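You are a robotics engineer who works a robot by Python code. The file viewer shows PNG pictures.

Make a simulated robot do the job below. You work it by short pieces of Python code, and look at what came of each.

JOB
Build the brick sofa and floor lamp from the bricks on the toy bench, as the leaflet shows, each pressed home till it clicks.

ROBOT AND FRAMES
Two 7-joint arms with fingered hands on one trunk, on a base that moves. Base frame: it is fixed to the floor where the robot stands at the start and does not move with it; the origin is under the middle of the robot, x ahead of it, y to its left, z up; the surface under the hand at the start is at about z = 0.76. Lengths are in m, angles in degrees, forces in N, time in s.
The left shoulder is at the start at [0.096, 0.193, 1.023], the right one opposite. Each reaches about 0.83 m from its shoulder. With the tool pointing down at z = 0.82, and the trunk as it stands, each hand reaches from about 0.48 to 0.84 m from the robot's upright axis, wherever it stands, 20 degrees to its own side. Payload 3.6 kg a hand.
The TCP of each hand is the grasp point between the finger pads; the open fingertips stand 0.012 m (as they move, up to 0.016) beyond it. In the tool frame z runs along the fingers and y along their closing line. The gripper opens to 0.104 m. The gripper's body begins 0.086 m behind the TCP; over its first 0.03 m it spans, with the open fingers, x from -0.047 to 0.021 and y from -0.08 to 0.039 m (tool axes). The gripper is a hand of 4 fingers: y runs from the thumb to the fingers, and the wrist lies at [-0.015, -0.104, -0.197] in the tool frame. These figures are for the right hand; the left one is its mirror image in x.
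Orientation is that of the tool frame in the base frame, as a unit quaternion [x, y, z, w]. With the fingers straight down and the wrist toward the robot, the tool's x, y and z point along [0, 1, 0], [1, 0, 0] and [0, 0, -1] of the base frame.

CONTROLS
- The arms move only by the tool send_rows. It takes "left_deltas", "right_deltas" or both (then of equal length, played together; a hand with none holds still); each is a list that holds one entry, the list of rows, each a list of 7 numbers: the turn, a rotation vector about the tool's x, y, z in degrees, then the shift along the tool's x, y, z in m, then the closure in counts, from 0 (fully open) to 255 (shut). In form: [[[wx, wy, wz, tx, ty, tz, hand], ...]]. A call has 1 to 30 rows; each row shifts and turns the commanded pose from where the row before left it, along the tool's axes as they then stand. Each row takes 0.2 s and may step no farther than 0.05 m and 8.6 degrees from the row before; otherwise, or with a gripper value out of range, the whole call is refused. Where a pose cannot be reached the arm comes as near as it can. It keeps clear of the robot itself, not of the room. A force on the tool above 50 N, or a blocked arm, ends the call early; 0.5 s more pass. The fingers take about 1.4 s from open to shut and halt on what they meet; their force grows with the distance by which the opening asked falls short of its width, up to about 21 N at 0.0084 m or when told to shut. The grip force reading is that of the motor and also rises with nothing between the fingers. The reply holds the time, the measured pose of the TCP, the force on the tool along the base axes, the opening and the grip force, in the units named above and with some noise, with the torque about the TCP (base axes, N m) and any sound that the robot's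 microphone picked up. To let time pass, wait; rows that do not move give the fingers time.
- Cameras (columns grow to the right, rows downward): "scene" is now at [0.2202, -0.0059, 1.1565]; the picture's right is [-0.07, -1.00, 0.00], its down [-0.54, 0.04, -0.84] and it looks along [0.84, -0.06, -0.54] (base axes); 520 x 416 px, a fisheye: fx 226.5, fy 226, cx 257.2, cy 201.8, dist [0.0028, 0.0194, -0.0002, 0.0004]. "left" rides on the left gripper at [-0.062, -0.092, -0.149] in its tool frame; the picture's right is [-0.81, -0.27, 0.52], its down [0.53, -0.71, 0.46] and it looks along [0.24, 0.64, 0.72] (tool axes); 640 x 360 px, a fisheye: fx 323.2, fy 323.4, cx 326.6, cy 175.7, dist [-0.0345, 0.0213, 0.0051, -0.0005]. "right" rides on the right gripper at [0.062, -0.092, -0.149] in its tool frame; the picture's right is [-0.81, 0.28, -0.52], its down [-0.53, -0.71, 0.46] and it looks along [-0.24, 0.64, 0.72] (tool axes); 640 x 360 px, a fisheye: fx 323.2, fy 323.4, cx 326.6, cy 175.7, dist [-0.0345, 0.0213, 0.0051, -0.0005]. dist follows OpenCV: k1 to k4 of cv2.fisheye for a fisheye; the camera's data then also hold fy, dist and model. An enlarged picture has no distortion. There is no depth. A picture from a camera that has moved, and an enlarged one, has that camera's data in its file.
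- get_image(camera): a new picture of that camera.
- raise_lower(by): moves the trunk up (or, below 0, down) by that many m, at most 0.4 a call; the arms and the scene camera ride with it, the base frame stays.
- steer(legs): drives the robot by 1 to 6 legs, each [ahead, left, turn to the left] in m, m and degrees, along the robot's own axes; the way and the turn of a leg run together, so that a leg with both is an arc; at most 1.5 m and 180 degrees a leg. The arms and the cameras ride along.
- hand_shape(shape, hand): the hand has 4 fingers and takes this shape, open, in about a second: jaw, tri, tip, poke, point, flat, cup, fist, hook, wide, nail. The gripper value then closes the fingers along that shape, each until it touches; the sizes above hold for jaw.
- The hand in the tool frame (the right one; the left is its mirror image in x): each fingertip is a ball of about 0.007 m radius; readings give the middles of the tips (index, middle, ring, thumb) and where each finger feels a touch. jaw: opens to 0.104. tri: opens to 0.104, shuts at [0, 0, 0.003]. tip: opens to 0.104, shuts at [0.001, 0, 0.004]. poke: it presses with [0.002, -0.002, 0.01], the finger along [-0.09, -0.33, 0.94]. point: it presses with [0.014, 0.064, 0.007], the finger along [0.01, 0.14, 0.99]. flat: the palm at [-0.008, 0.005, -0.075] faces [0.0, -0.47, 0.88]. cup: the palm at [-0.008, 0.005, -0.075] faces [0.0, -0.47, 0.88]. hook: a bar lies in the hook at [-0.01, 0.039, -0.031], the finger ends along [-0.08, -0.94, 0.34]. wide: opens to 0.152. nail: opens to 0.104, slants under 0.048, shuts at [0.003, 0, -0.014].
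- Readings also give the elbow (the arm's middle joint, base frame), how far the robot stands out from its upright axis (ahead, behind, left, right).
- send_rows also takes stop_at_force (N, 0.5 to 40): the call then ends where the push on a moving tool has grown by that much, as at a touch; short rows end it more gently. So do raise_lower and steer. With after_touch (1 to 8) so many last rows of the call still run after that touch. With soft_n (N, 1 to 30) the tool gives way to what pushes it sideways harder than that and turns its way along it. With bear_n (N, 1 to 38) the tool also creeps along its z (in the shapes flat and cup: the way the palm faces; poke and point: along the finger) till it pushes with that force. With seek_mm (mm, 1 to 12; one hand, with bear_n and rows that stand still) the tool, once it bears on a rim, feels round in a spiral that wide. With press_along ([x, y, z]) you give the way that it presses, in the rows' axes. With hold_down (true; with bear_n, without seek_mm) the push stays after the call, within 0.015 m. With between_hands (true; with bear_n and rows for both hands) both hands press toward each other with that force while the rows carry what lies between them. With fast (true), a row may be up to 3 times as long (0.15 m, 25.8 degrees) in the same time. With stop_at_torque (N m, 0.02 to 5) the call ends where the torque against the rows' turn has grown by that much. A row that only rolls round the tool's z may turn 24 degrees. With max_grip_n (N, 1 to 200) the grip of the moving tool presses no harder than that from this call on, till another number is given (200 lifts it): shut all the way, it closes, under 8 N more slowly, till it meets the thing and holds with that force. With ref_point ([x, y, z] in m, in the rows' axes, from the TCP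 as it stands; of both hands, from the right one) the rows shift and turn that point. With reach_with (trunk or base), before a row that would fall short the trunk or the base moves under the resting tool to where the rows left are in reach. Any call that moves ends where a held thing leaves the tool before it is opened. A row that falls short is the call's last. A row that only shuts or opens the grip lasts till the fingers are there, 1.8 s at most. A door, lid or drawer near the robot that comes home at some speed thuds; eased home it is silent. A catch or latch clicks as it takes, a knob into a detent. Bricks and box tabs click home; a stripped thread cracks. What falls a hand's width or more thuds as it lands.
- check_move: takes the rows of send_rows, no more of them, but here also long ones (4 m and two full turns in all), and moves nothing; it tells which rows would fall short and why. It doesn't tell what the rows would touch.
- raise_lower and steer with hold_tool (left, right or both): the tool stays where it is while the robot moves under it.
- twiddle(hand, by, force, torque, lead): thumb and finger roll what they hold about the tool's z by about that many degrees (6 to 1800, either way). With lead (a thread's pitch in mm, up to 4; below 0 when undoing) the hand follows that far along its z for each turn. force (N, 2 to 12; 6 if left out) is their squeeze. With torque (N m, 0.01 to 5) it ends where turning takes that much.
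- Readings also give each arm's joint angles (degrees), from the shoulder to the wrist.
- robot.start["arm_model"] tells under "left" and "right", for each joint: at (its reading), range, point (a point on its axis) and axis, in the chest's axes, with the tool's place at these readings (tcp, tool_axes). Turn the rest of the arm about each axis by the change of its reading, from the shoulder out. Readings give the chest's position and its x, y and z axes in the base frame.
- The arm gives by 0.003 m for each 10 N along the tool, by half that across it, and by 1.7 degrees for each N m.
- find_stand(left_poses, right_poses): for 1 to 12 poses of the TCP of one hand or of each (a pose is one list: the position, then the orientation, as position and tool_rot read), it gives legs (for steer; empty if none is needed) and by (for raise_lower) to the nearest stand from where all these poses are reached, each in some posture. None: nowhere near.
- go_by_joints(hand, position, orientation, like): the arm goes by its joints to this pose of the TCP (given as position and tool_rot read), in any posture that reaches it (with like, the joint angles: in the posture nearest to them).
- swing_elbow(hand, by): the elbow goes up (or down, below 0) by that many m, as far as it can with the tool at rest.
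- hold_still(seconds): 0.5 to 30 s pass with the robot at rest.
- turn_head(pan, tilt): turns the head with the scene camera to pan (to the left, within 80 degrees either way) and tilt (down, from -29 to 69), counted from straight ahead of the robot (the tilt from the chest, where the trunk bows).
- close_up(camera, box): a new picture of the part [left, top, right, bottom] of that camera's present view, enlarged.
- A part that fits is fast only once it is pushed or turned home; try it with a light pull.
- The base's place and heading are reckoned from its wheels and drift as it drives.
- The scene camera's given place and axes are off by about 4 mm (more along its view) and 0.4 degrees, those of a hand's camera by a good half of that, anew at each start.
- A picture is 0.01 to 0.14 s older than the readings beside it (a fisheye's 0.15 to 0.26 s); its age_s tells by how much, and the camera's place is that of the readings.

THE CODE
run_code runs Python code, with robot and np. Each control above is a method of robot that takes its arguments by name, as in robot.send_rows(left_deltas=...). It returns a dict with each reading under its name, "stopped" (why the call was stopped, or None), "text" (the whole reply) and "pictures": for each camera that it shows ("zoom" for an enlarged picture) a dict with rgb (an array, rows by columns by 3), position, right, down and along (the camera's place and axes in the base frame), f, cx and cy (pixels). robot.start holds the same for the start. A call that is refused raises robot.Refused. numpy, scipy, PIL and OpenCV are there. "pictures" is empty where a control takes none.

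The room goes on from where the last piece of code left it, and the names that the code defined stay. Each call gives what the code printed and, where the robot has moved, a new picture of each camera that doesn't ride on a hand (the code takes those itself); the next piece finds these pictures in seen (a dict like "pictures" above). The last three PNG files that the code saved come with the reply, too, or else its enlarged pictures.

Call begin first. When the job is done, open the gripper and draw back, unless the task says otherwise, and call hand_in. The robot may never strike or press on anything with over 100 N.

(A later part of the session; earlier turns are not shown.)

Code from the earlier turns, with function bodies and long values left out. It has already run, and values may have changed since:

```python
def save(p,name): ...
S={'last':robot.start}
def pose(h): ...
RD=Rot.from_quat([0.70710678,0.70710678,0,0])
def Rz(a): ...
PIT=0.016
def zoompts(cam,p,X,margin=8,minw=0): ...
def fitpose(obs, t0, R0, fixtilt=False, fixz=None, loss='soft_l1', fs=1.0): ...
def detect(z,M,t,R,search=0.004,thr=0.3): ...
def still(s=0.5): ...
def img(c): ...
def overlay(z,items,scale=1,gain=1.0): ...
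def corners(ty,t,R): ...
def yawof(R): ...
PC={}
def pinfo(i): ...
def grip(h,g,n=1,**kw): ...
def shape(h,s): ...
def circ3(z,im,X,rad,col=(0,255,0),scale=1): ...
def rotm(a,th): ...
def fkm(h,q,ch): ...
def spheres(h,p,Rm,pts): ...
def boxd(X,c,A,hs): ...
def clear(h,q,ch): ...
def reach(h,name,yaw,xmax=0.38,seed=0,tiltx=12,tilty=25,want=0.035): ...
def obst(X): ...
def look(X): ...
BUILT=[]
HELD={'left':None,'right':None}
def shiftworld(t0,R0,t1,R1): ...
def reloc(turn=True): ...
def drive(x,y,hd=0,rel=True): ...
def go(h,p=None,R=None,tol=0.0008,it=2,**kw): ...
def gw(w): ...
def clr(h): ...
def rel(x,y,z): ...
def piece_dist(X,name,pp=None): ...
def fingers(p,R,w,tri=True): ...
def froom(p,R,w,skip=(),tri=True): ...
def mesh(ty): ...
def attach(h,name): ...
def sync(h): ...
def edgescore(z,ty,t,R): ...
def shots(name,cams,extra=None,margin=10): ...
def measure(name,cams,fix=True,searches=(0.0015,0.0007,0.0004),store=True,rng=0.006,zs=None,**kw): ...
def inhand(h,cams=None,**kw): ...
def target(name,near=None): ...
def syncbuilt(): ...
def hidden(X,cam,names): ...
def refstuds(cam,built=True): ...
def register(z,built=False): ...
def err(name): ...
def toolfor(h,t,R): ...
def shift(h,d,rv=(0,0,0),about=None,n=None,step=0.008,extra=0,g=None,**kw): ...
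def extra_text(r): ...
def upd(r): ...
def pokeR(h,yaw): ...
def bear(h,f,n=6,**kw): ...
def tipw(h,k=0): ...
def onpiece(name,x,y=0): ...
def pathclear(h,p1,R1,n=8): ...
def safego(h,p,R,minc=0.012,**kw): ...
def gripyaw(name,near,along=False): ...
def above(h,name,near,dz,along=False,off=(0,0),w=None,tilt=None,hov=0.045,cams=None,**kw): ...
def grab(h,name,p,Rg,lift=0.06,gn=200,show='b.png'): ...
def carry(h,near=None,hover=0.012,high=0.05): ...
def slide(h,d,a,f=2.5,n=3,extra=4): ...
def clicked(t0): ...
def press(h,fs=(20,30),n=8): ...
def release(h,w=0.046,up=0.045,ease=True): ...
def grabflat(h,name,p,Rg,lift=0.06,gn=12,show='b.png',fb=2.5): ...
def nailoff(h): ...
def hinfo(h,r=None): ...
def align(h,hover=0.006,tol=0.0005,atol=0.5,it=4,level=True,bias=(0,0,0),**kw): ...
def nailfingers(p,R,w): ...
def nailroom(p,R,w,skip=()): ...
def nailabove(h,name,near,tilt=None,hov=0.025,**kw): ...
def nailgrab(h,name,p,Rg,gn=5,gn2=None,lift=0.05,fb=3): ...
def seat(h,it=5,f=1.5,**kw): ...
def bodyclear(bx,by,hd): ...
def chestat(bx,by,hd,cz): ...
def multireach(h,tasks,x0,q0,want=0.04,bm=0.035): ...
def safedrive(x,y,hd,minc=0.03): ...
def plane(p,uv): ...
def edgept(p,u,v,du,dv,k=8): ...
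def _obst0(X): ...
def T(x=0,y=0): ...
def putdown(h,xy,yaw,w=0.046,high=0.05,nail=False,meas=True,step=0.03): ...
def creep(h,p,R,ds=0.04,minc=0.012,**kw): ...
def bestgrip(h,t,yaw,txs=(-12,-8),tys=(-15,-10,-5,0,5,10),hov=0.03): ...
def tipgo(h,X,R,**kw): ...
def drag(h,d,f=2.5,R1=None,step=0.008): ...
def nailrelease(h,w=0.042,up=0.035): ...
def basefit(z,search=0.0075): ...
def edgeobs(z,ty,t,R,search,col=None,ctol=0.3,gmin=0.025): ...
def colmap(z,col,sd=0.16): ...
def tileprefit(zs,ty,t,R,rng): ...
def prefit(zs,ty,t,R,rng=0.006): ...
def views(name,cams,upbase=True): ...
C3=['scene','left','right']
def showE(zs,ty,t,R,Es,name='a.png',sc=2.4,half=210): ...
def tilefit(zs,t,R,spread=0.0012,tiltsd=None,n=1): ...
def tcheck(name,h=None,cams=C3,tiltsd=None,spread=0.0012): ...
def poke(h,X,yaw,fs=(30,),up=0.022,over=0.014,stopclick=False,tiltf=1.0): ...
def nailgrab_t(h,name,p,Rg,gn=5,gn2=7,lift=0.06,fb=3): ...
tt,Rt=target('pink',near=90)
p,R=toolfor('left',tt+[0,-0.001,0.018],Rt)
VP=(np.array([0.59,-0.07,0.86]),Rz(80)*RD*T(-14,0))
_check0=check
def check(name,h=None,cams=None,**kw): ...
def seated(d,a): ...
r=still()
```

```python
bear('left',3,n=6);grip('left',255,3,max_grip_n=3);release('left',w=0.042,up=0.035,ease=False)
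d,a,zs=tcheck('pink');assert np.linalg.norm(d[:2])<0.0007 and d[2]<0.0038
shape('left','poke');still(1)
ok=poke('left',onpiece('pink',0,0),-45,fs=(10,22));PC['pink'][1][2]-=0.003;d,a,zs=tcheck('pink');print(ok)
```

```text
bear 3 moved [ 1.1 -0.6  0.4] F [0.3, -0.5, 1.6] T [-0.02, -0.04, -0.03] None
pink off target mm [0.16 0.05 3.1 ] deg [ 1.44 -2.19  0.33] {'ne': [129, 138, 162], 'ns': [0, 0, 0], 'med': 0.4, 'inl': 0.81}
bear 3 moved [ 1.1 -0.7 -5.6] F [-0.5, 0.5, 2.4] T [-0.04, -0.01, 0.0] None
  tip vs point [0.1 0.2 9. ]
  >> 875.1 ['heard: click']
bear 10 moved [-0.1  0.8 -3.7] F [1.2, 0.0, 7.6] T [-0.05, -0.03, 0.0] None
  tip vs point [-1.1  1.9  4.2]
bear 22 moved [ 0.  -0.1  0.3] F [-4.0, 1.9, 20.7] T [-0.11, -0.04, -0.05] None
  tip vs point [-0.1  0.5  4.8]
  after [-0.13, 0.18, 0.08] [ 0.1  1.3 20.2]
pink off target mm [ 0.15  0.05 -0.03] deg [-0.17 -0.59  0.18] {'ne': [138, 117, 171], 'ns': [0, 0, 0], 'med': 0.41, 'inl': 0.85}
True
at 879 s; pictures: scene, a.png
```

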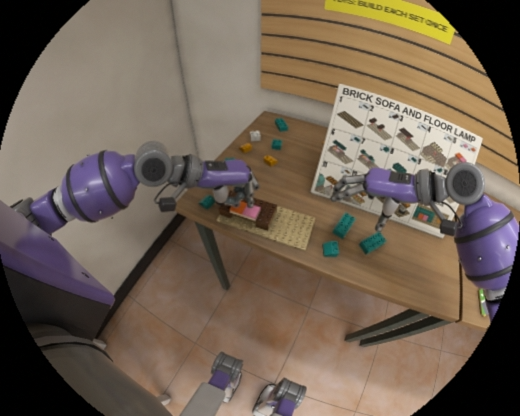

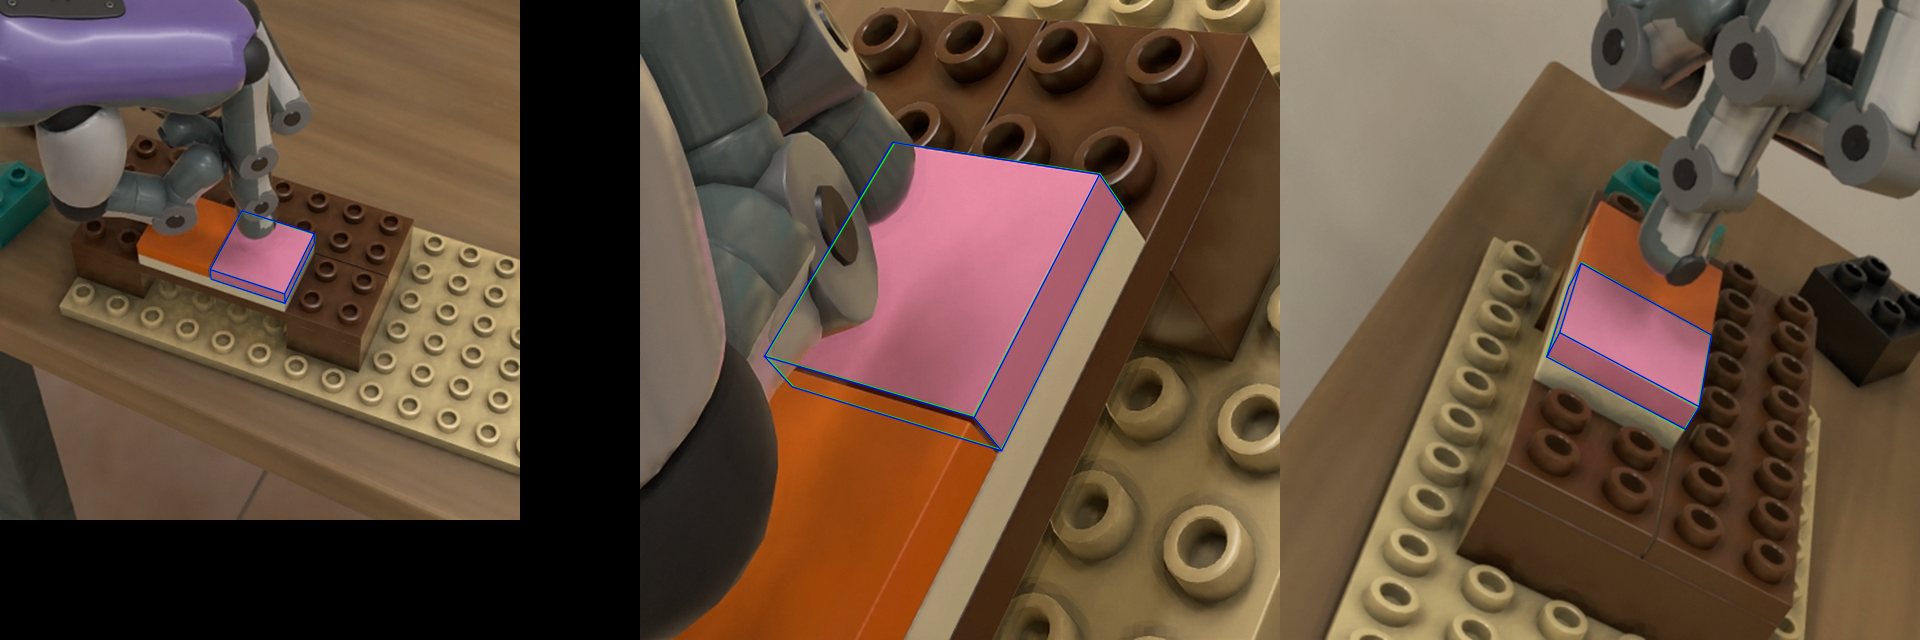

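```python
BUILT.append('pink');syncbuilt()
R=pokeR('left',-45);X=onpiece('plateB',0,0)+[0,0,0.0075]
go('left',tipgo('left',X+[0,0,0.03],R),R,it=0);go('left',tipgo('left',X+[0,0,0.007],R),R,step=0.01);bear('left',3,n=12);print((tipw('left')-X)*1000)
X0=tipw('left');drag('left',[0.016,0,0],f=3,step=0.004);dd=tipw('left')-X0;dd[2]=0;shift('left',[0,0,0.04],step=0.01)
PC['base'][1]=PC['base'][1]+dd;syncbuilt()
VL=(np.array([0.58,0.35,0.88]),Rz(-80)*RD*T(-14,0));safego('left',*VL,it=0);shape('left','tri')
def upbase():
    p=img('scene');z=zoompts('scene',p,corners(*PC['base']),margin=10);b=basefit(z);print('base',b[0],round(yawof(b[1]),2),b[2:]);PC['base'][1],PC['base'][2]=b[0],b[1];syncbuilt();return z
z=upbase();save({'rgb':overlay(z,[PC[n] for n in ('base','orange','pink')])},'c.png')
for n in ('tealA','tealB','tslB'): measure(n,['right'])
p,Rg=above('right','tealA',74,0.018,off=(0.012,0))
```

```text
bear 3 moved [-0.1 -1.  -9.4] F [0.7, 0.1, 2.4] T [-0.01, 0.03, 0.01] None
[-0.5681 -0.6356 -2.1161]
drag [0.5827 0.17   0.7986] [-0.4, 1.4, 2.0] None [0.129 0.234 0.442 0.033]
base [0.567  0.1211 0.7606] -89.63 (44, 0.0314825044304996)
tealA [ 0.6144 -0.0629  0.7606] d [0.31 1.24 0.  ] rpy [  0.   0. -16.] {'ne': [101], 'ns': [5], 'med': 0.24, 'inl': 0.64}
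tealB [ 0.5938 -0.1453  0.7606] d [0.68 0.75 0.  ] rpy [  0.     0.   -42.61] {'ne': [108], 'ns': [4], 'med': 0.37, 'inl': 0.69}
tslB [ 0.5361 -0.0455  0.7606] d [0.01 1.39 0.  ] rpy [  0.     0.   111.82] {'ne': [57], 'ns': [2], 'med': 0.52, 'inl': 0.69}
room {'tealA': 9.0, 'tealB': 18.7, 'base': 37.4}
tealA [ 0.6141 -0.0658  0.7606] d [-0.22 -2.88  0.  ] rpy [  0.     0.   -16.15] {'ne': [67], 'ns': [7], 'med': 0.54, 'inl': 0.85}
[86.3, 30.2, -51.9, 90.2, 76.5, -72.9, -29.3] [0.062 0.098 0.387 0.069]
at 894 s; pictures: scene, c.png, a.png
```

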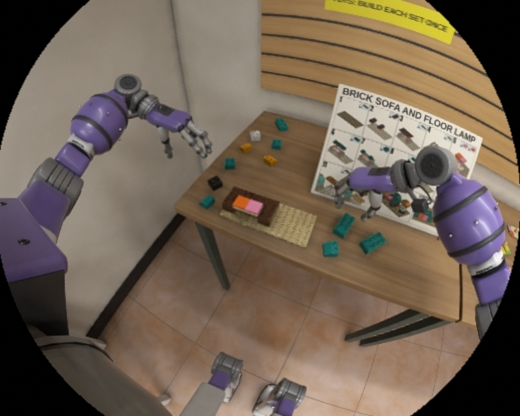

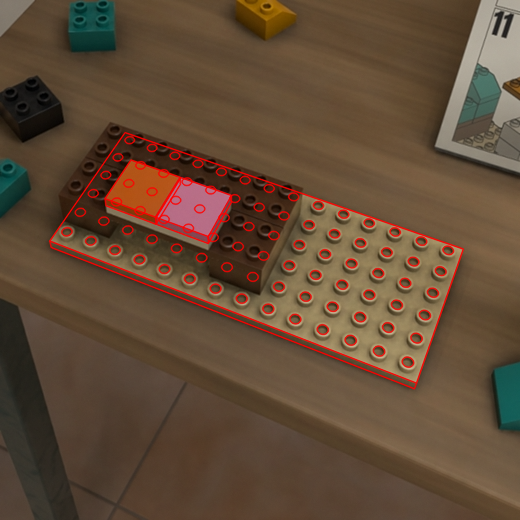

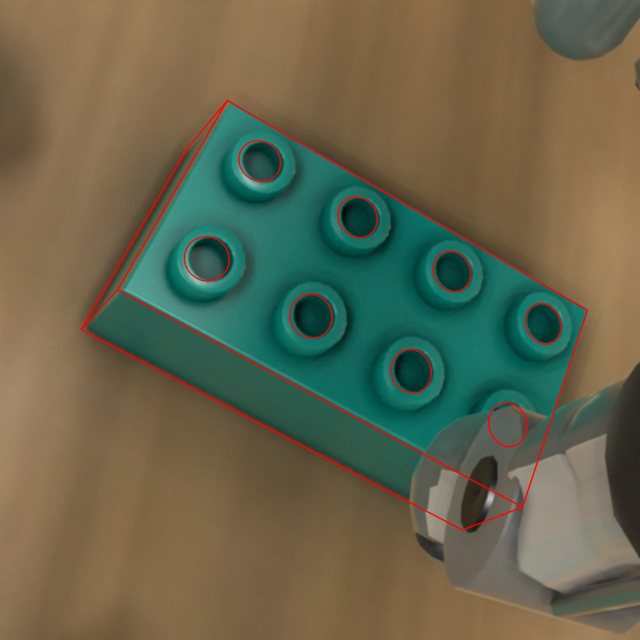

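```python
zs=grab('right','tealA',p,Rg,gn=200,lift=0.08)
safego('left',[0.58,0.27,0.9],VL[1],it=0);safego('right',[0.6,-0.08,0.88],Rz(30)*RD,it=0)
safedrive(0.08,0.08,0);reloc();safego('left',*VL,it=0)
tt,Rt=target('tealA',near=-90);p,R=toolfor('right',tt+[0,0,0.0032],Rt);print(froom(p,R,0.028,skip=('tealA',)),froom(p,R,0.042,skip=('tealA',)))
carry('right',near=-90,hover=0.018,high=0.03)
d,a=align('right',hover=0.016,bias=(0.0012,0,0),it=1,cams=C3,tol=0.0008)
```

```text
at [ 0.5  1.1 -0. ] [-0.1, -1.0, -0.2]
w 0.0214 21.0 [0.05, 0.29, -0.01] [[0.0102, 0.013, 0.0037], [-0.0073, 0.0138, 0.0044], None, [-0.0005, -0.0177, 0.0032]]
tealA [ 0.6132 -0.0674  0.8392] d [-0.29  2.03 -2.31] rpy [ -1.39  -2.32 -16.66] {'ne': [84], 'ns': [6], 'med': 0.2, 'inl': 0.79}
 in hand [13.06 -1.91 20.31] [ -1.41  -2.21 -90.11]
drive clearance [0.236 0.091 0.202]
base [0.0815, 0.085, 0.2] None
reloc [0.2318 0.8123 0.    ] 0.07 44 0.04
{'pink': 8.3, 'plateA': 8.7, 'plateB': 10.5} {'pink': 8.2, 'plateA': 8.4, 'tan': 11.9}
[82.0, 14.5, -62.8, 111.5, 18.0, -101.3, 67.6] [0.103 0.194 0.427 0.077]
 LATTICE SHIFT (-1, 0)
 base moved [ 0.01 16.19  0.  ] 0.0 (33, 0.03958146599731549)
tealA off target mm [ -2.19 -17.66  20.1 ] deg [ 2.03 -0.69  1.55] {'ne': [60, 208, 95], 'ns': [4, 8, 6], 'med': 0.43, 'inl': 0.72}
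TOO FAR, stop
at 916 s; pictures: scene, b.png, a.png
```

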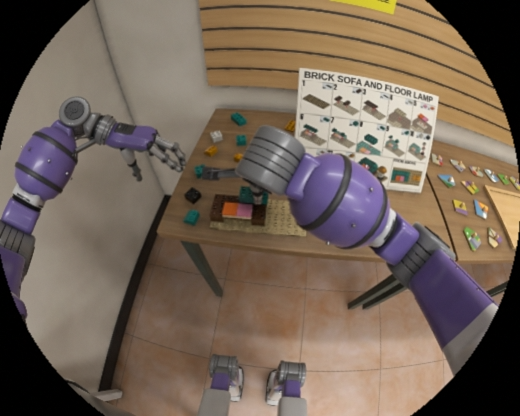

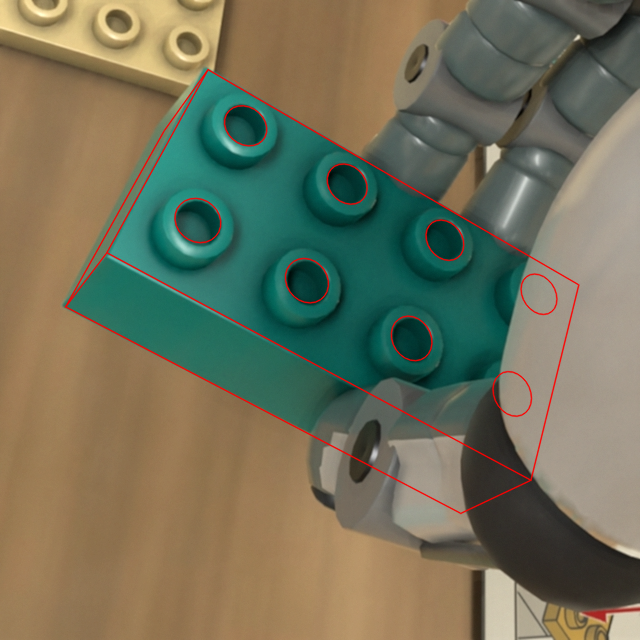

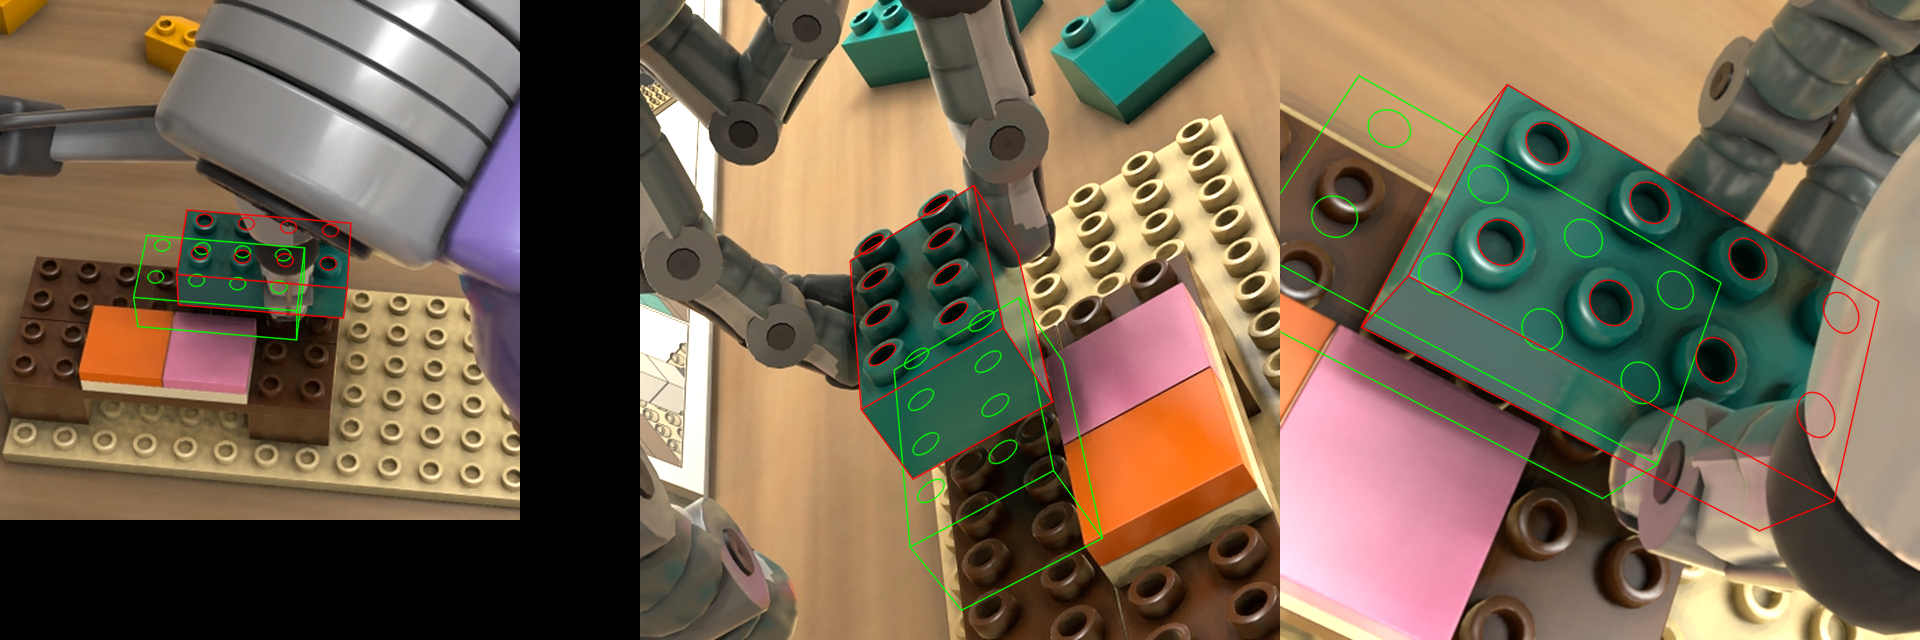

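```python
PC['base'][1]=PC['base'][1]+PC['base'][2].apply([PIT,0,0]);syncbuilt()
def basefit(z,search=0.0075):
    ty,t0,R=PC['base'];t=t0;M=R.inv().apply(refstuds(z['position'],False)-t)
    m,u,s=detect(z,M,t,R,search=search,thr=0.6)
    if len(m)<6: return None
    t,R,e=fitpose([(z,m,u)],t,R,fs=0.15,fixtilt=True,loss='cauchy',fixz=t[2])
    if np.linalg.norm(t-t0)>0.0045: print(' LARGE BASE SHIFT - check the overlay')
    m,u,s=detect(z,M,t,R,search=0.0012,thr=0.6);t,R,e=fitpose([(z,m,u)],t,R,fs=0.15,loss='cauchy',fixtilt=True,fixz=t[2])
    return t,R,len(m),float(np.median(abs(e)))
d,a=align('right',hover=0.016,bias=(0.0012,0,0),it=2,cams=C3,tol=0.0008)
```

```text
tealA off target mm [-2.32 -1.63 20.14] deg [ 2.03 -0.64  1.57] {'ne': [65, 208, 85], 'ns': [4, 8, 6], 'med': 0.42, 'inl': 0.73}
tealA off target mm [ 1.02  0.02 16.11] deg [-0.07 -0.32  0.08] {'ne': [68, 166, 91], 'ns': [4, 8, 6], 'med': 0.43, 'inl': 0.67}
at 917 s; pictures: scene, a.png
```

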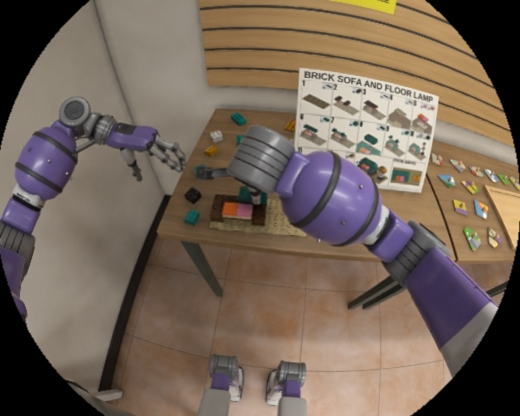

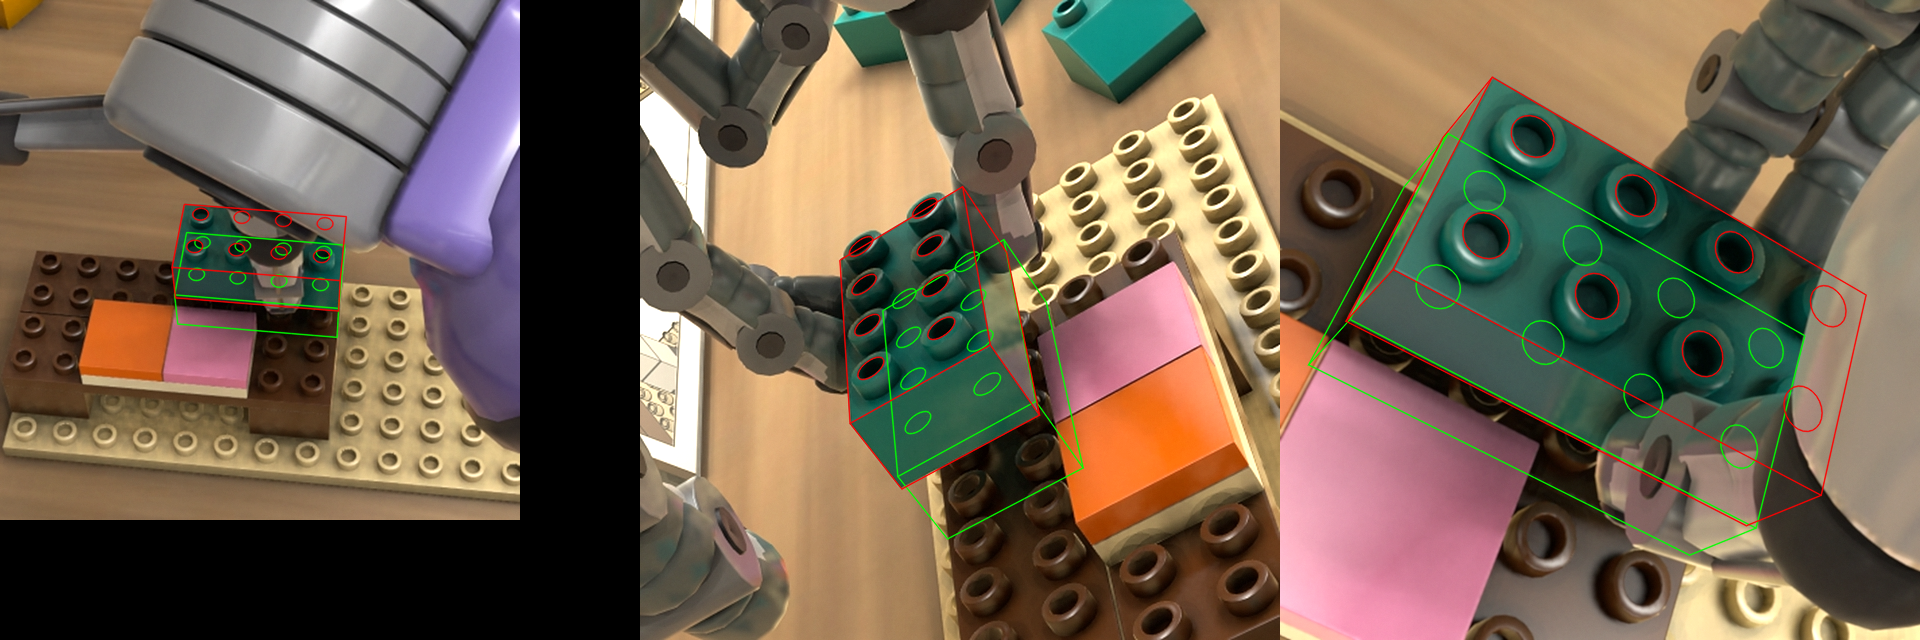

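```python
def setdown(h,f=2,it=4,**kw):
    n=HELD[h];d,a=err(n)
    if d[2]>0.008: shift(h,[0,0,0.0068-d[2]],step=0.003,stop_at_force=4);still();d,a,zs=check(n,h,**kw)
    bear(h,f,n=12);d,a,zs=check(n,h,**kw);return seat(h,it=it,f=f,**kw)
ok=setdown('right',cams=C3);hinfo('right')
```

```text
tealA off target mm [ 1.   -0.01  6.12] deg [-0.02 -0.2  -0.01] {'ne': [63, 141, 84], 'ns': [4, 8, 6], 'med': 0.67, 'inl': 0.64}
bear 2 moved [ 0.7 -0.4 -3. ] F [-0.3, -0.1, 2.8] T [-0.01, 0.04, 0.01] None
tealA off target mm [ 1.21 -0.15  4.09] deg [ 0.38  0.48 -0.89] {'ne': [78, 141, 82], 'ns': [4, 8, 6], 'med': 0.72, 'inl': 0.61}
slide moved [-0.9  0.3 -0.1] F [-0.1, 1.5, 2.8] None
tealA off target mm [-0.12 -0.03  3.48] deg [0.32 0.34 0.13] {'ne': [75, 148, 83], 'ns': [4, 8, 6], 'med': 0.77, 'inl': 0.6}
seated True
 w 0.0216 gf 20.9 F [0.3, 0.23, 1.58] tips [[0.0092, 0.0177, 0.0034], [-0.0076, 0.0179, 0.005], [-0.0244, -0.0031, -0.0657], [0.0003, -0.0231, 0.0031]] touch [[0.008, 0.0134, 0.0042], [-0.0074, 0.0131, 0.005], None, [0.0012, -0.0175, 0.0038]]
at 923 s; pictures: scene, a.png
```

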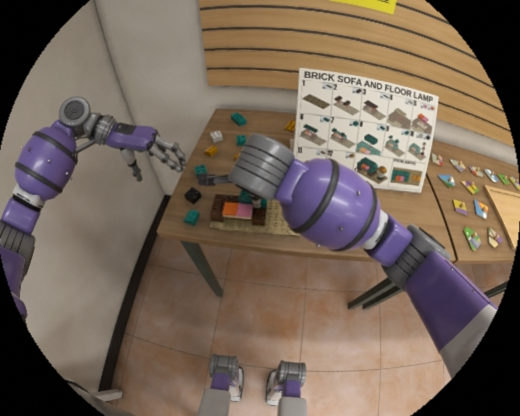

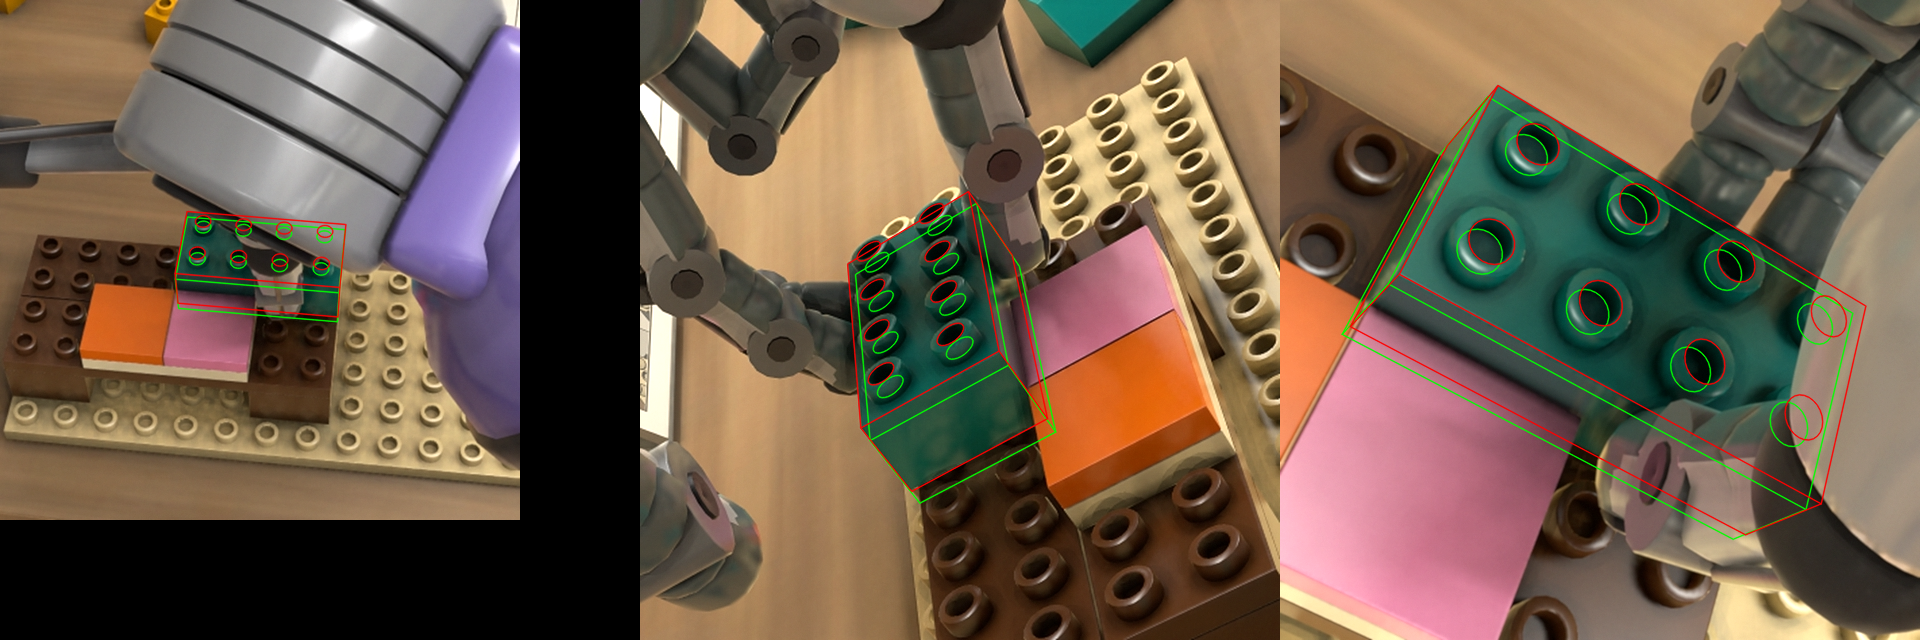

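```python
def letgo(h,f=5,w=0.044,up=0.045,cams=C3):
    n=HELD[h];bear(h,f,n=6);grip(h,255,3,max_grip_n=4);release(h,w=w,up=up,ease=False);d,a,zs=check(n,cams=cams,show='b.png')
    if np.linalg.norm(d[:2])>0.0007 or d[2]>0.0039 or abs(a[2])>1: raise RuntimeError('not seated after release')
letgo('right')
shape('right','poke');still(1)
ok=poke('right',onpiece('tealA',0,0),45,fs=(15,30));d,a,zs=check('tealA',cams=C3);print(ok)
```

```text
bear 5 moved [ 0.1  0.  -0.4] F [0.0, 0.3, 4.6] T [0.01, -0.01, -0.05] None
tealA off target mm [-0.47  0.02  3.21] deg [0.49 1.26 0.09] {'ne': [21, 160, 85], 'ns': [6, 8, 7], 'med': 0.33, 'inl': 0.8}
bear 3 moved [-1.1  0.1 -6.3] F [0.6, -2.0, 3.1] T [0.02, 0.03, 0.03] None
  tip vs point [-0.4 -0.5  7.9]
bear 15 moved [0.9 0.8 0.4] F [0.7, -0.7, 13.5] T [0.09, 0.01, -0.05] None
  tip vs point [ 0.1 -0.8  7.8]
  >> 944.7 ['heard: click']
bear 30 moved [-0.4 -0.7 -3.8] F [-1.7, -5.1, 30.0] T [0.12, -0.06, 0.02] None
  tip vs point [-0.3 -1.5  4. ]
  after [0.38, 0.32, 0.15] [ 1.6  0.1 17. ]
 LARGE BASE SHIFT - check the overlay
 base moved [4.73 4.03 0.  ] 0.3 (30, 0.06388601453144815)
tealA off target mm [-0.14  0.07 -0.08] deg [-0.05  0.36  0.14] {'ne': [127, 147, 115], 'ns': [5, 7, 5], 'med': 0.44, 'inl': 0.8}
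True
at 947 s; pictures: scene, b.png, a.png
```

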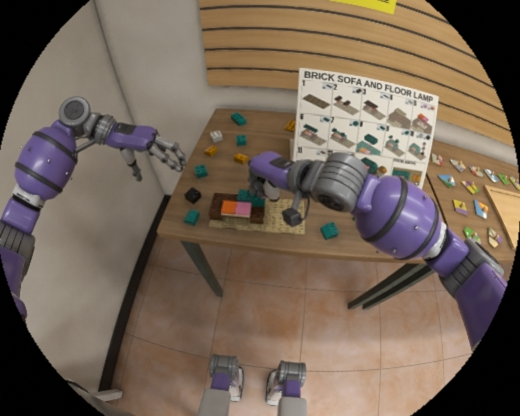

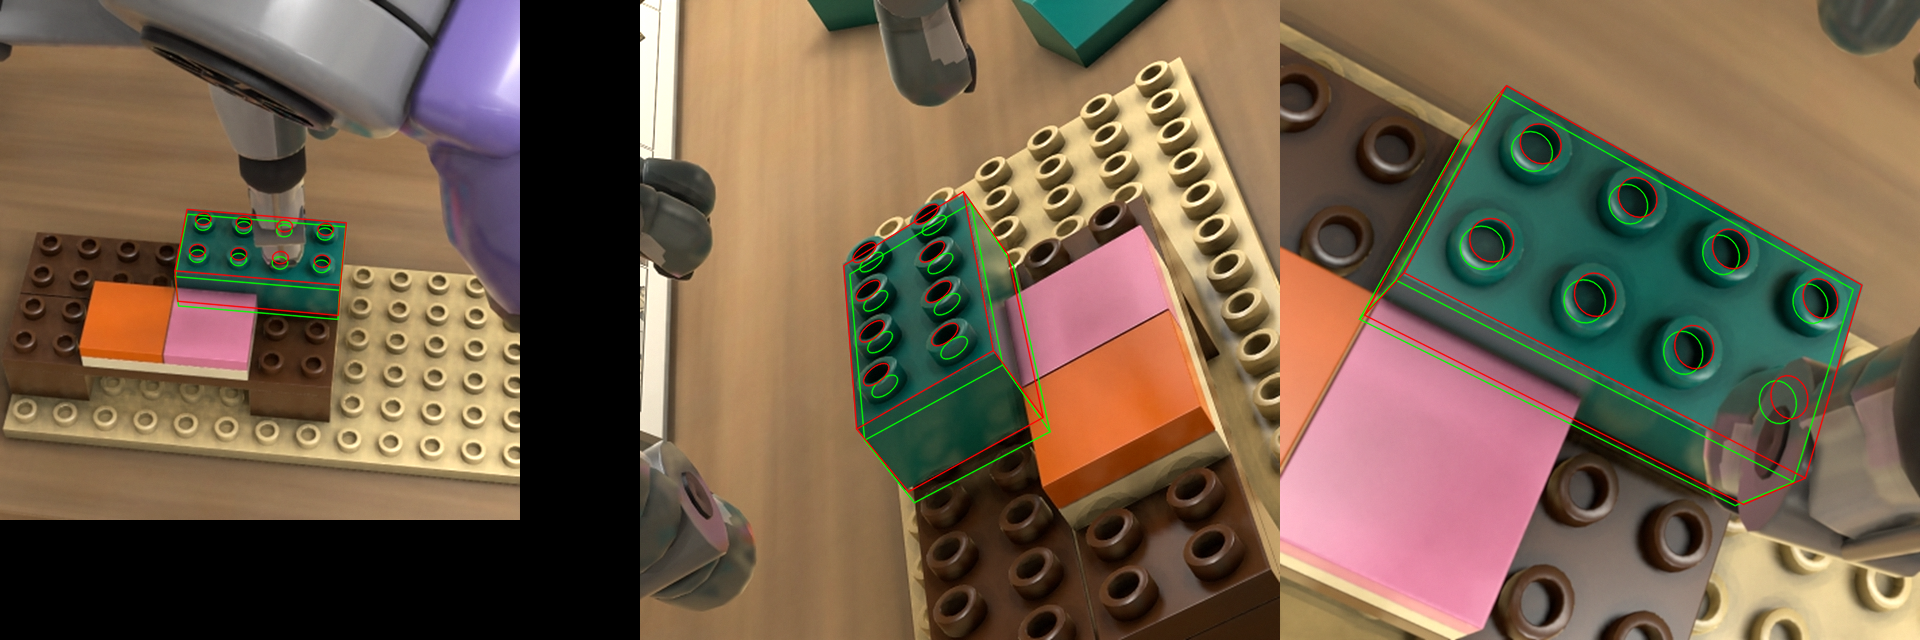

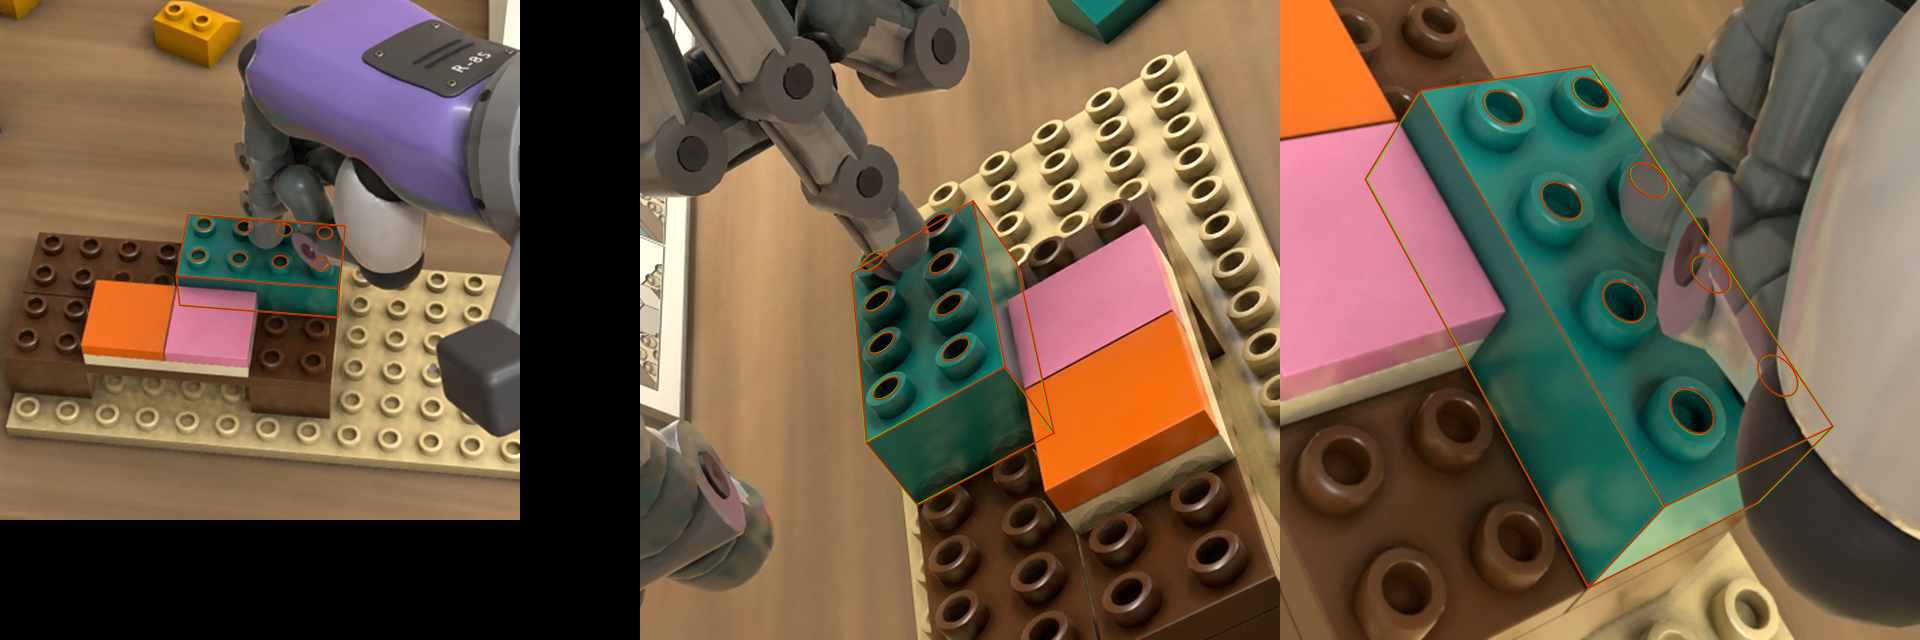

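```python
BUILT.append('tealA');syncbuilt()
def parkright():
    p,R=pose('right')
    if p[1]>rel(0,-0.2,0)[1]: safego('right',[min(p[0],0.56),rel(0,-0.2,0)[1],max(p[2],0.9)],Rz(40)*RD,it=0)
    safego('right',rel(0.29,-0.37,0.93),Rz(30+S['last']['robot x, y, heading'][2])*RD,it=0)
shift('right',[0,0,0.04]);still();parkright();shape('right','tri');upbase()
safego('left',[0.6,0.3,0.88],Rz(-55)*RD,it=0)
safedrive(0.30,0.07,0);reloc()
p,Rg=above('left','tealC',-51,0.018,off=(0.012,0))
zs=grab('left','tealC',p,Rg,gn=200,lift=0.09)
```

```text
base [0.572  0.1256 0.7606] -89.33 (44, 0.0319983709372309)
drive clearance [0.182 0.131 0.029]
Traceback (most recent call last):
  File "code118", line 9, in <module>
    safedrive(0.30,0.07,0);reloc()
    ~~~~~~~~~^^^^^^^^^^^^^
  File "code79", line 9, in safedrive
    if m.min()<minc: raise RuntimeError('drive unsafe')
                     ^^^^^^^^^^^^^^^^^^^^^^^^^^^^^^^^^^
RuntimeError: drive unsafe
at 956 s; pictures: scene, 2130_zoom.png
```

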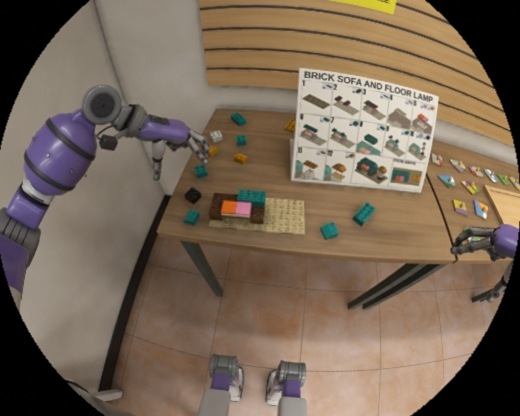

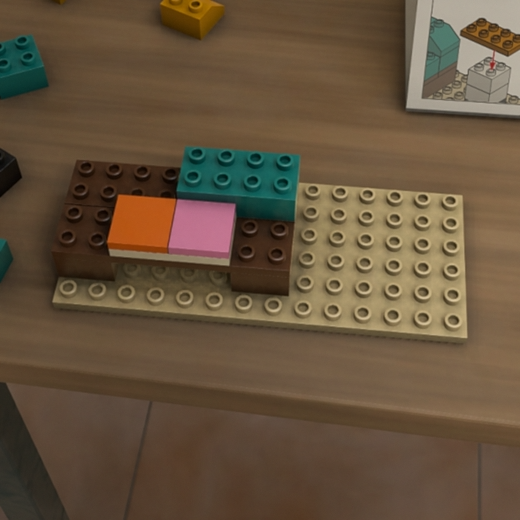

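```python
safedrive(0.30,0.04,0);reloc()
p,Rg=above('left','tealC',-51,0.018,off=(0.012,0))
zs=grab('left','tealC',p,Rg,gn=200,lift=0.09)
```

```text
drive clearance [0.155 0.132 0.055]
base [0.3041, 0.0357, 0.1] None
reloc [ 0.8631 -1.1524  0.    ] 0.01 33 0.06
room {'tealC': 9.0, 'white2': 63.5, 't22B': 101.5}
tealC [0.9756 0.2407 0.7606] d [2.33 1.13 0.  ] rpy [ 0.    0.   38.96] {'ne': [73], 'ns': [8], 'med': 0.25, 'inl': 0.73}
[94.0, 28.5, -40.4, 51.9, 73.9, -71.9, -43.9] [0.212 0.26  0.038 0.068]
at [ 1.2 -1.5 -0.6] [-1.7, 0.1, 1.2]
w 0.0251 20.9 [-0.03, 0.47, 0.07] [[-0.009, 0.0141, 0.0039], [0.0087, 0.0134, 0.0031], None, [0.0002, -0.0168, 0.003]]
tealC [0.9736 0.2415 0.8506] d [-0.98 -0.09 -1.82] rpy [ 1.39 -2.07 40.27] {'ne': [60], 'ns': [7], 'med': 0.19, 'inl': 0.92}
 in hand [-13.15  -4.07  18.78] [ 1.32 -1.93 91.12]
at 974 s; pictures: scene, a.png, b.png
```

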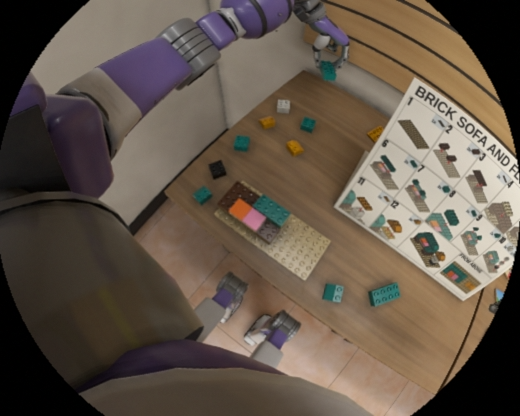

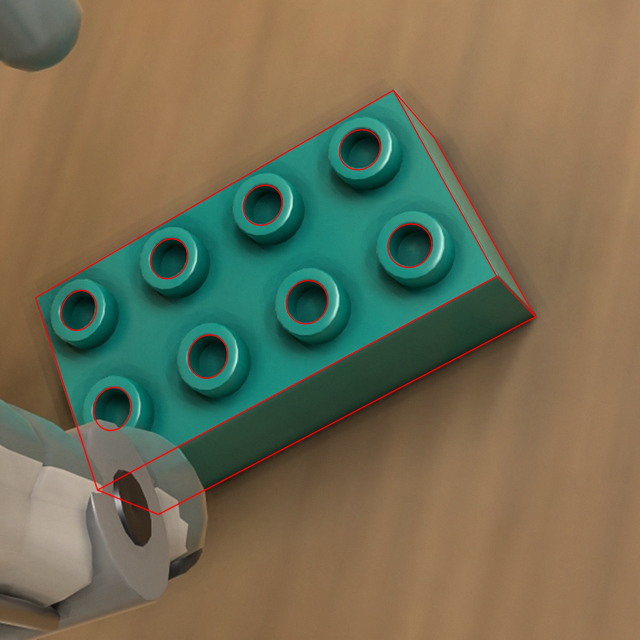

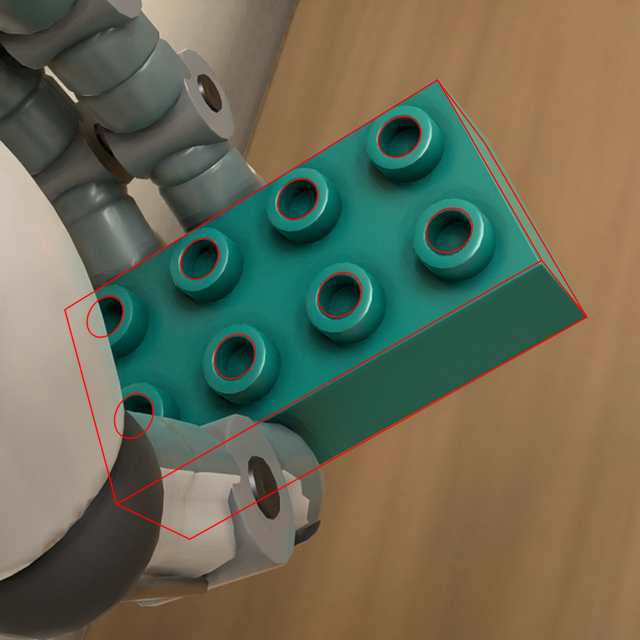

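```python
def viewright():
    p=pose('right')[0]
    if p[1]<-0.25: safego('right',[0.50,-0.2,0.92],Rz(50)*RD,it=0)
    safego('right',*VP,it=0)
safego('left',[0.88,0.25,0.88],Rz(-20)*RD,it=0);safedrive(0.07,0.0,0);reloc();viewright()
carry('left',near=90,hover=0.027,high=0.015)
d,a=align('left',hover=0.025,bias=(0.0012,0.0012,0),it=2,cams=C3,tol=0.0007)
```

```text
drive clearance [0.134 0.127 0.058]
base [0.0714, 0.0004, -0.5] None
reloc [ 0.5109 -0.7559  0.    ] -0.02 44 0.04
[66.8, 54.5, -37.3, 122.3, 39.1, -80.5, 48.5] [0.177 0.27  0.425 0.084]
tealC off target mm [-1.58  0.61 29.03] deg [-0.21  0.08  0.03] {'ne': [61, 85, 140], 'ns': [7, 7, 6], 'med': 0.51, 'inl': 0.7}
tealC off target mm [ 0.66  1.55 24.83] deg [-1.11  0.2  -1.66] {'ne': [71, 79, 136], 'ns': [7, 7, 8], 'med': 0.51, 'inl': 0.69}
tealC off target mm [ 1.25  0.86 24.89] deg [-0.03 -0.24 -0.36] {'ne': [64, 82, 138], 'ns': [7, 7, 8], 'med': 0.47, 'inl': 0.73}
at 989 s; pictures: scene, a.png
```

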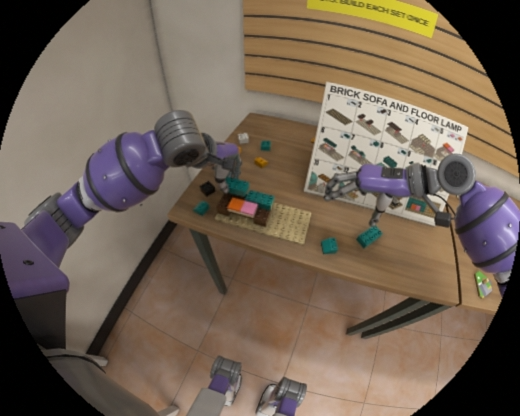

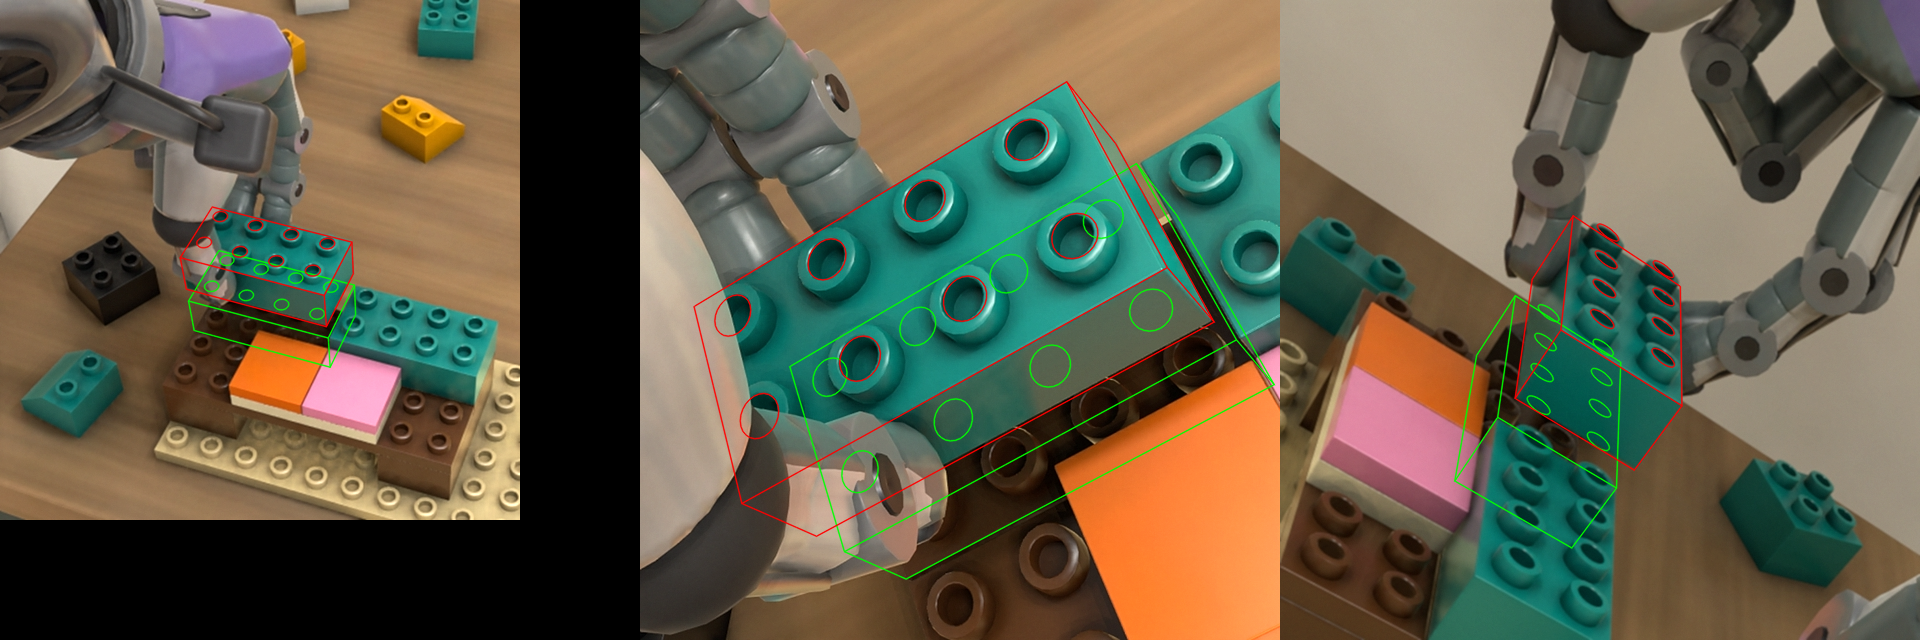

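```python
ok=setdown('left',cams=C3);assert ok
letgo('left')
shape('left','poke');still(1)
ok=poke('left',onpiece('tealC',0,0),-45,fs=(15,30));d,a,zs=check('tealC',cams=C3);print(ok)
```

```text
tealC off target mm [ 1.76 -0.69  6.97] deg [-0.81 -0.64 -0.02] {'ne': [48, 54, 97], 'ns': [7, 7, 8], 'med': 0.4, 'inl': 0.77}
bear 2 moved [ 0.8  1.3 -1.3] F [-0.9, -0.4, 1.9] T [0.01, 0.01, -0.02] None
tealC off target mm [ 1.79 -0.48  4.37] deg [-0.02  0.27  0.01] {'ne': [51, 57, 87], 'ns': [6, 7, 8], 'med': 0.36, 'inl': 0.7}
slide moved [-3.7 -0.3 -1. ] F [0.3, 0.1, 0.6] None
tealC off target mm [ 0.57 -0.06  4.4 ] deg [-0.06 -0.28  0.1 ] {'ne': [47, 54, 101], 'ns': [6, 7, 8], 'med': 0.37, 'inl': 0.73}
slide moved [-0.1  0.5 -0.5] F [0.8, -0.8, 3.1] None
tealC off target mm [-0.29 -0.35  3.83] deg [-0.62 -0.68  0.04] {'ne': [49, 60, 86], 'ns': [7, 7, 8], 'med': 0.33, 'inl': 0.79}
slide moved [ 0.5 -0.2  0.3] F [-0.7, -0.1, 0.6] None
tealC off target mm [-0.25 -0.1   3.66] deg [-0.51 -0.66  0.13] {'ne': [57, 68, 94], 'ns': [6, 7, 8], 'med': 0.42, 'inl': 0.76}
slide moved [-0.2  0.   0.1] F [1.2, 0.1, 2.1] None
tealC off target mm [-0.29 -0.15  3.64] deg [-0.45 -0.69  0.04] {'ne': [51, 75, 91], 'ns': [6, 7, 8], 'med': 0.47, 'inl': 0.75}
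seated False
Traceback (most recent call last):
  File "code121", line 2, in <module>
    ok=setdown('left',cams=C3);assert ok
                                      ^^
AssertionError
at 1000 s; pictures: scene, a.png
```

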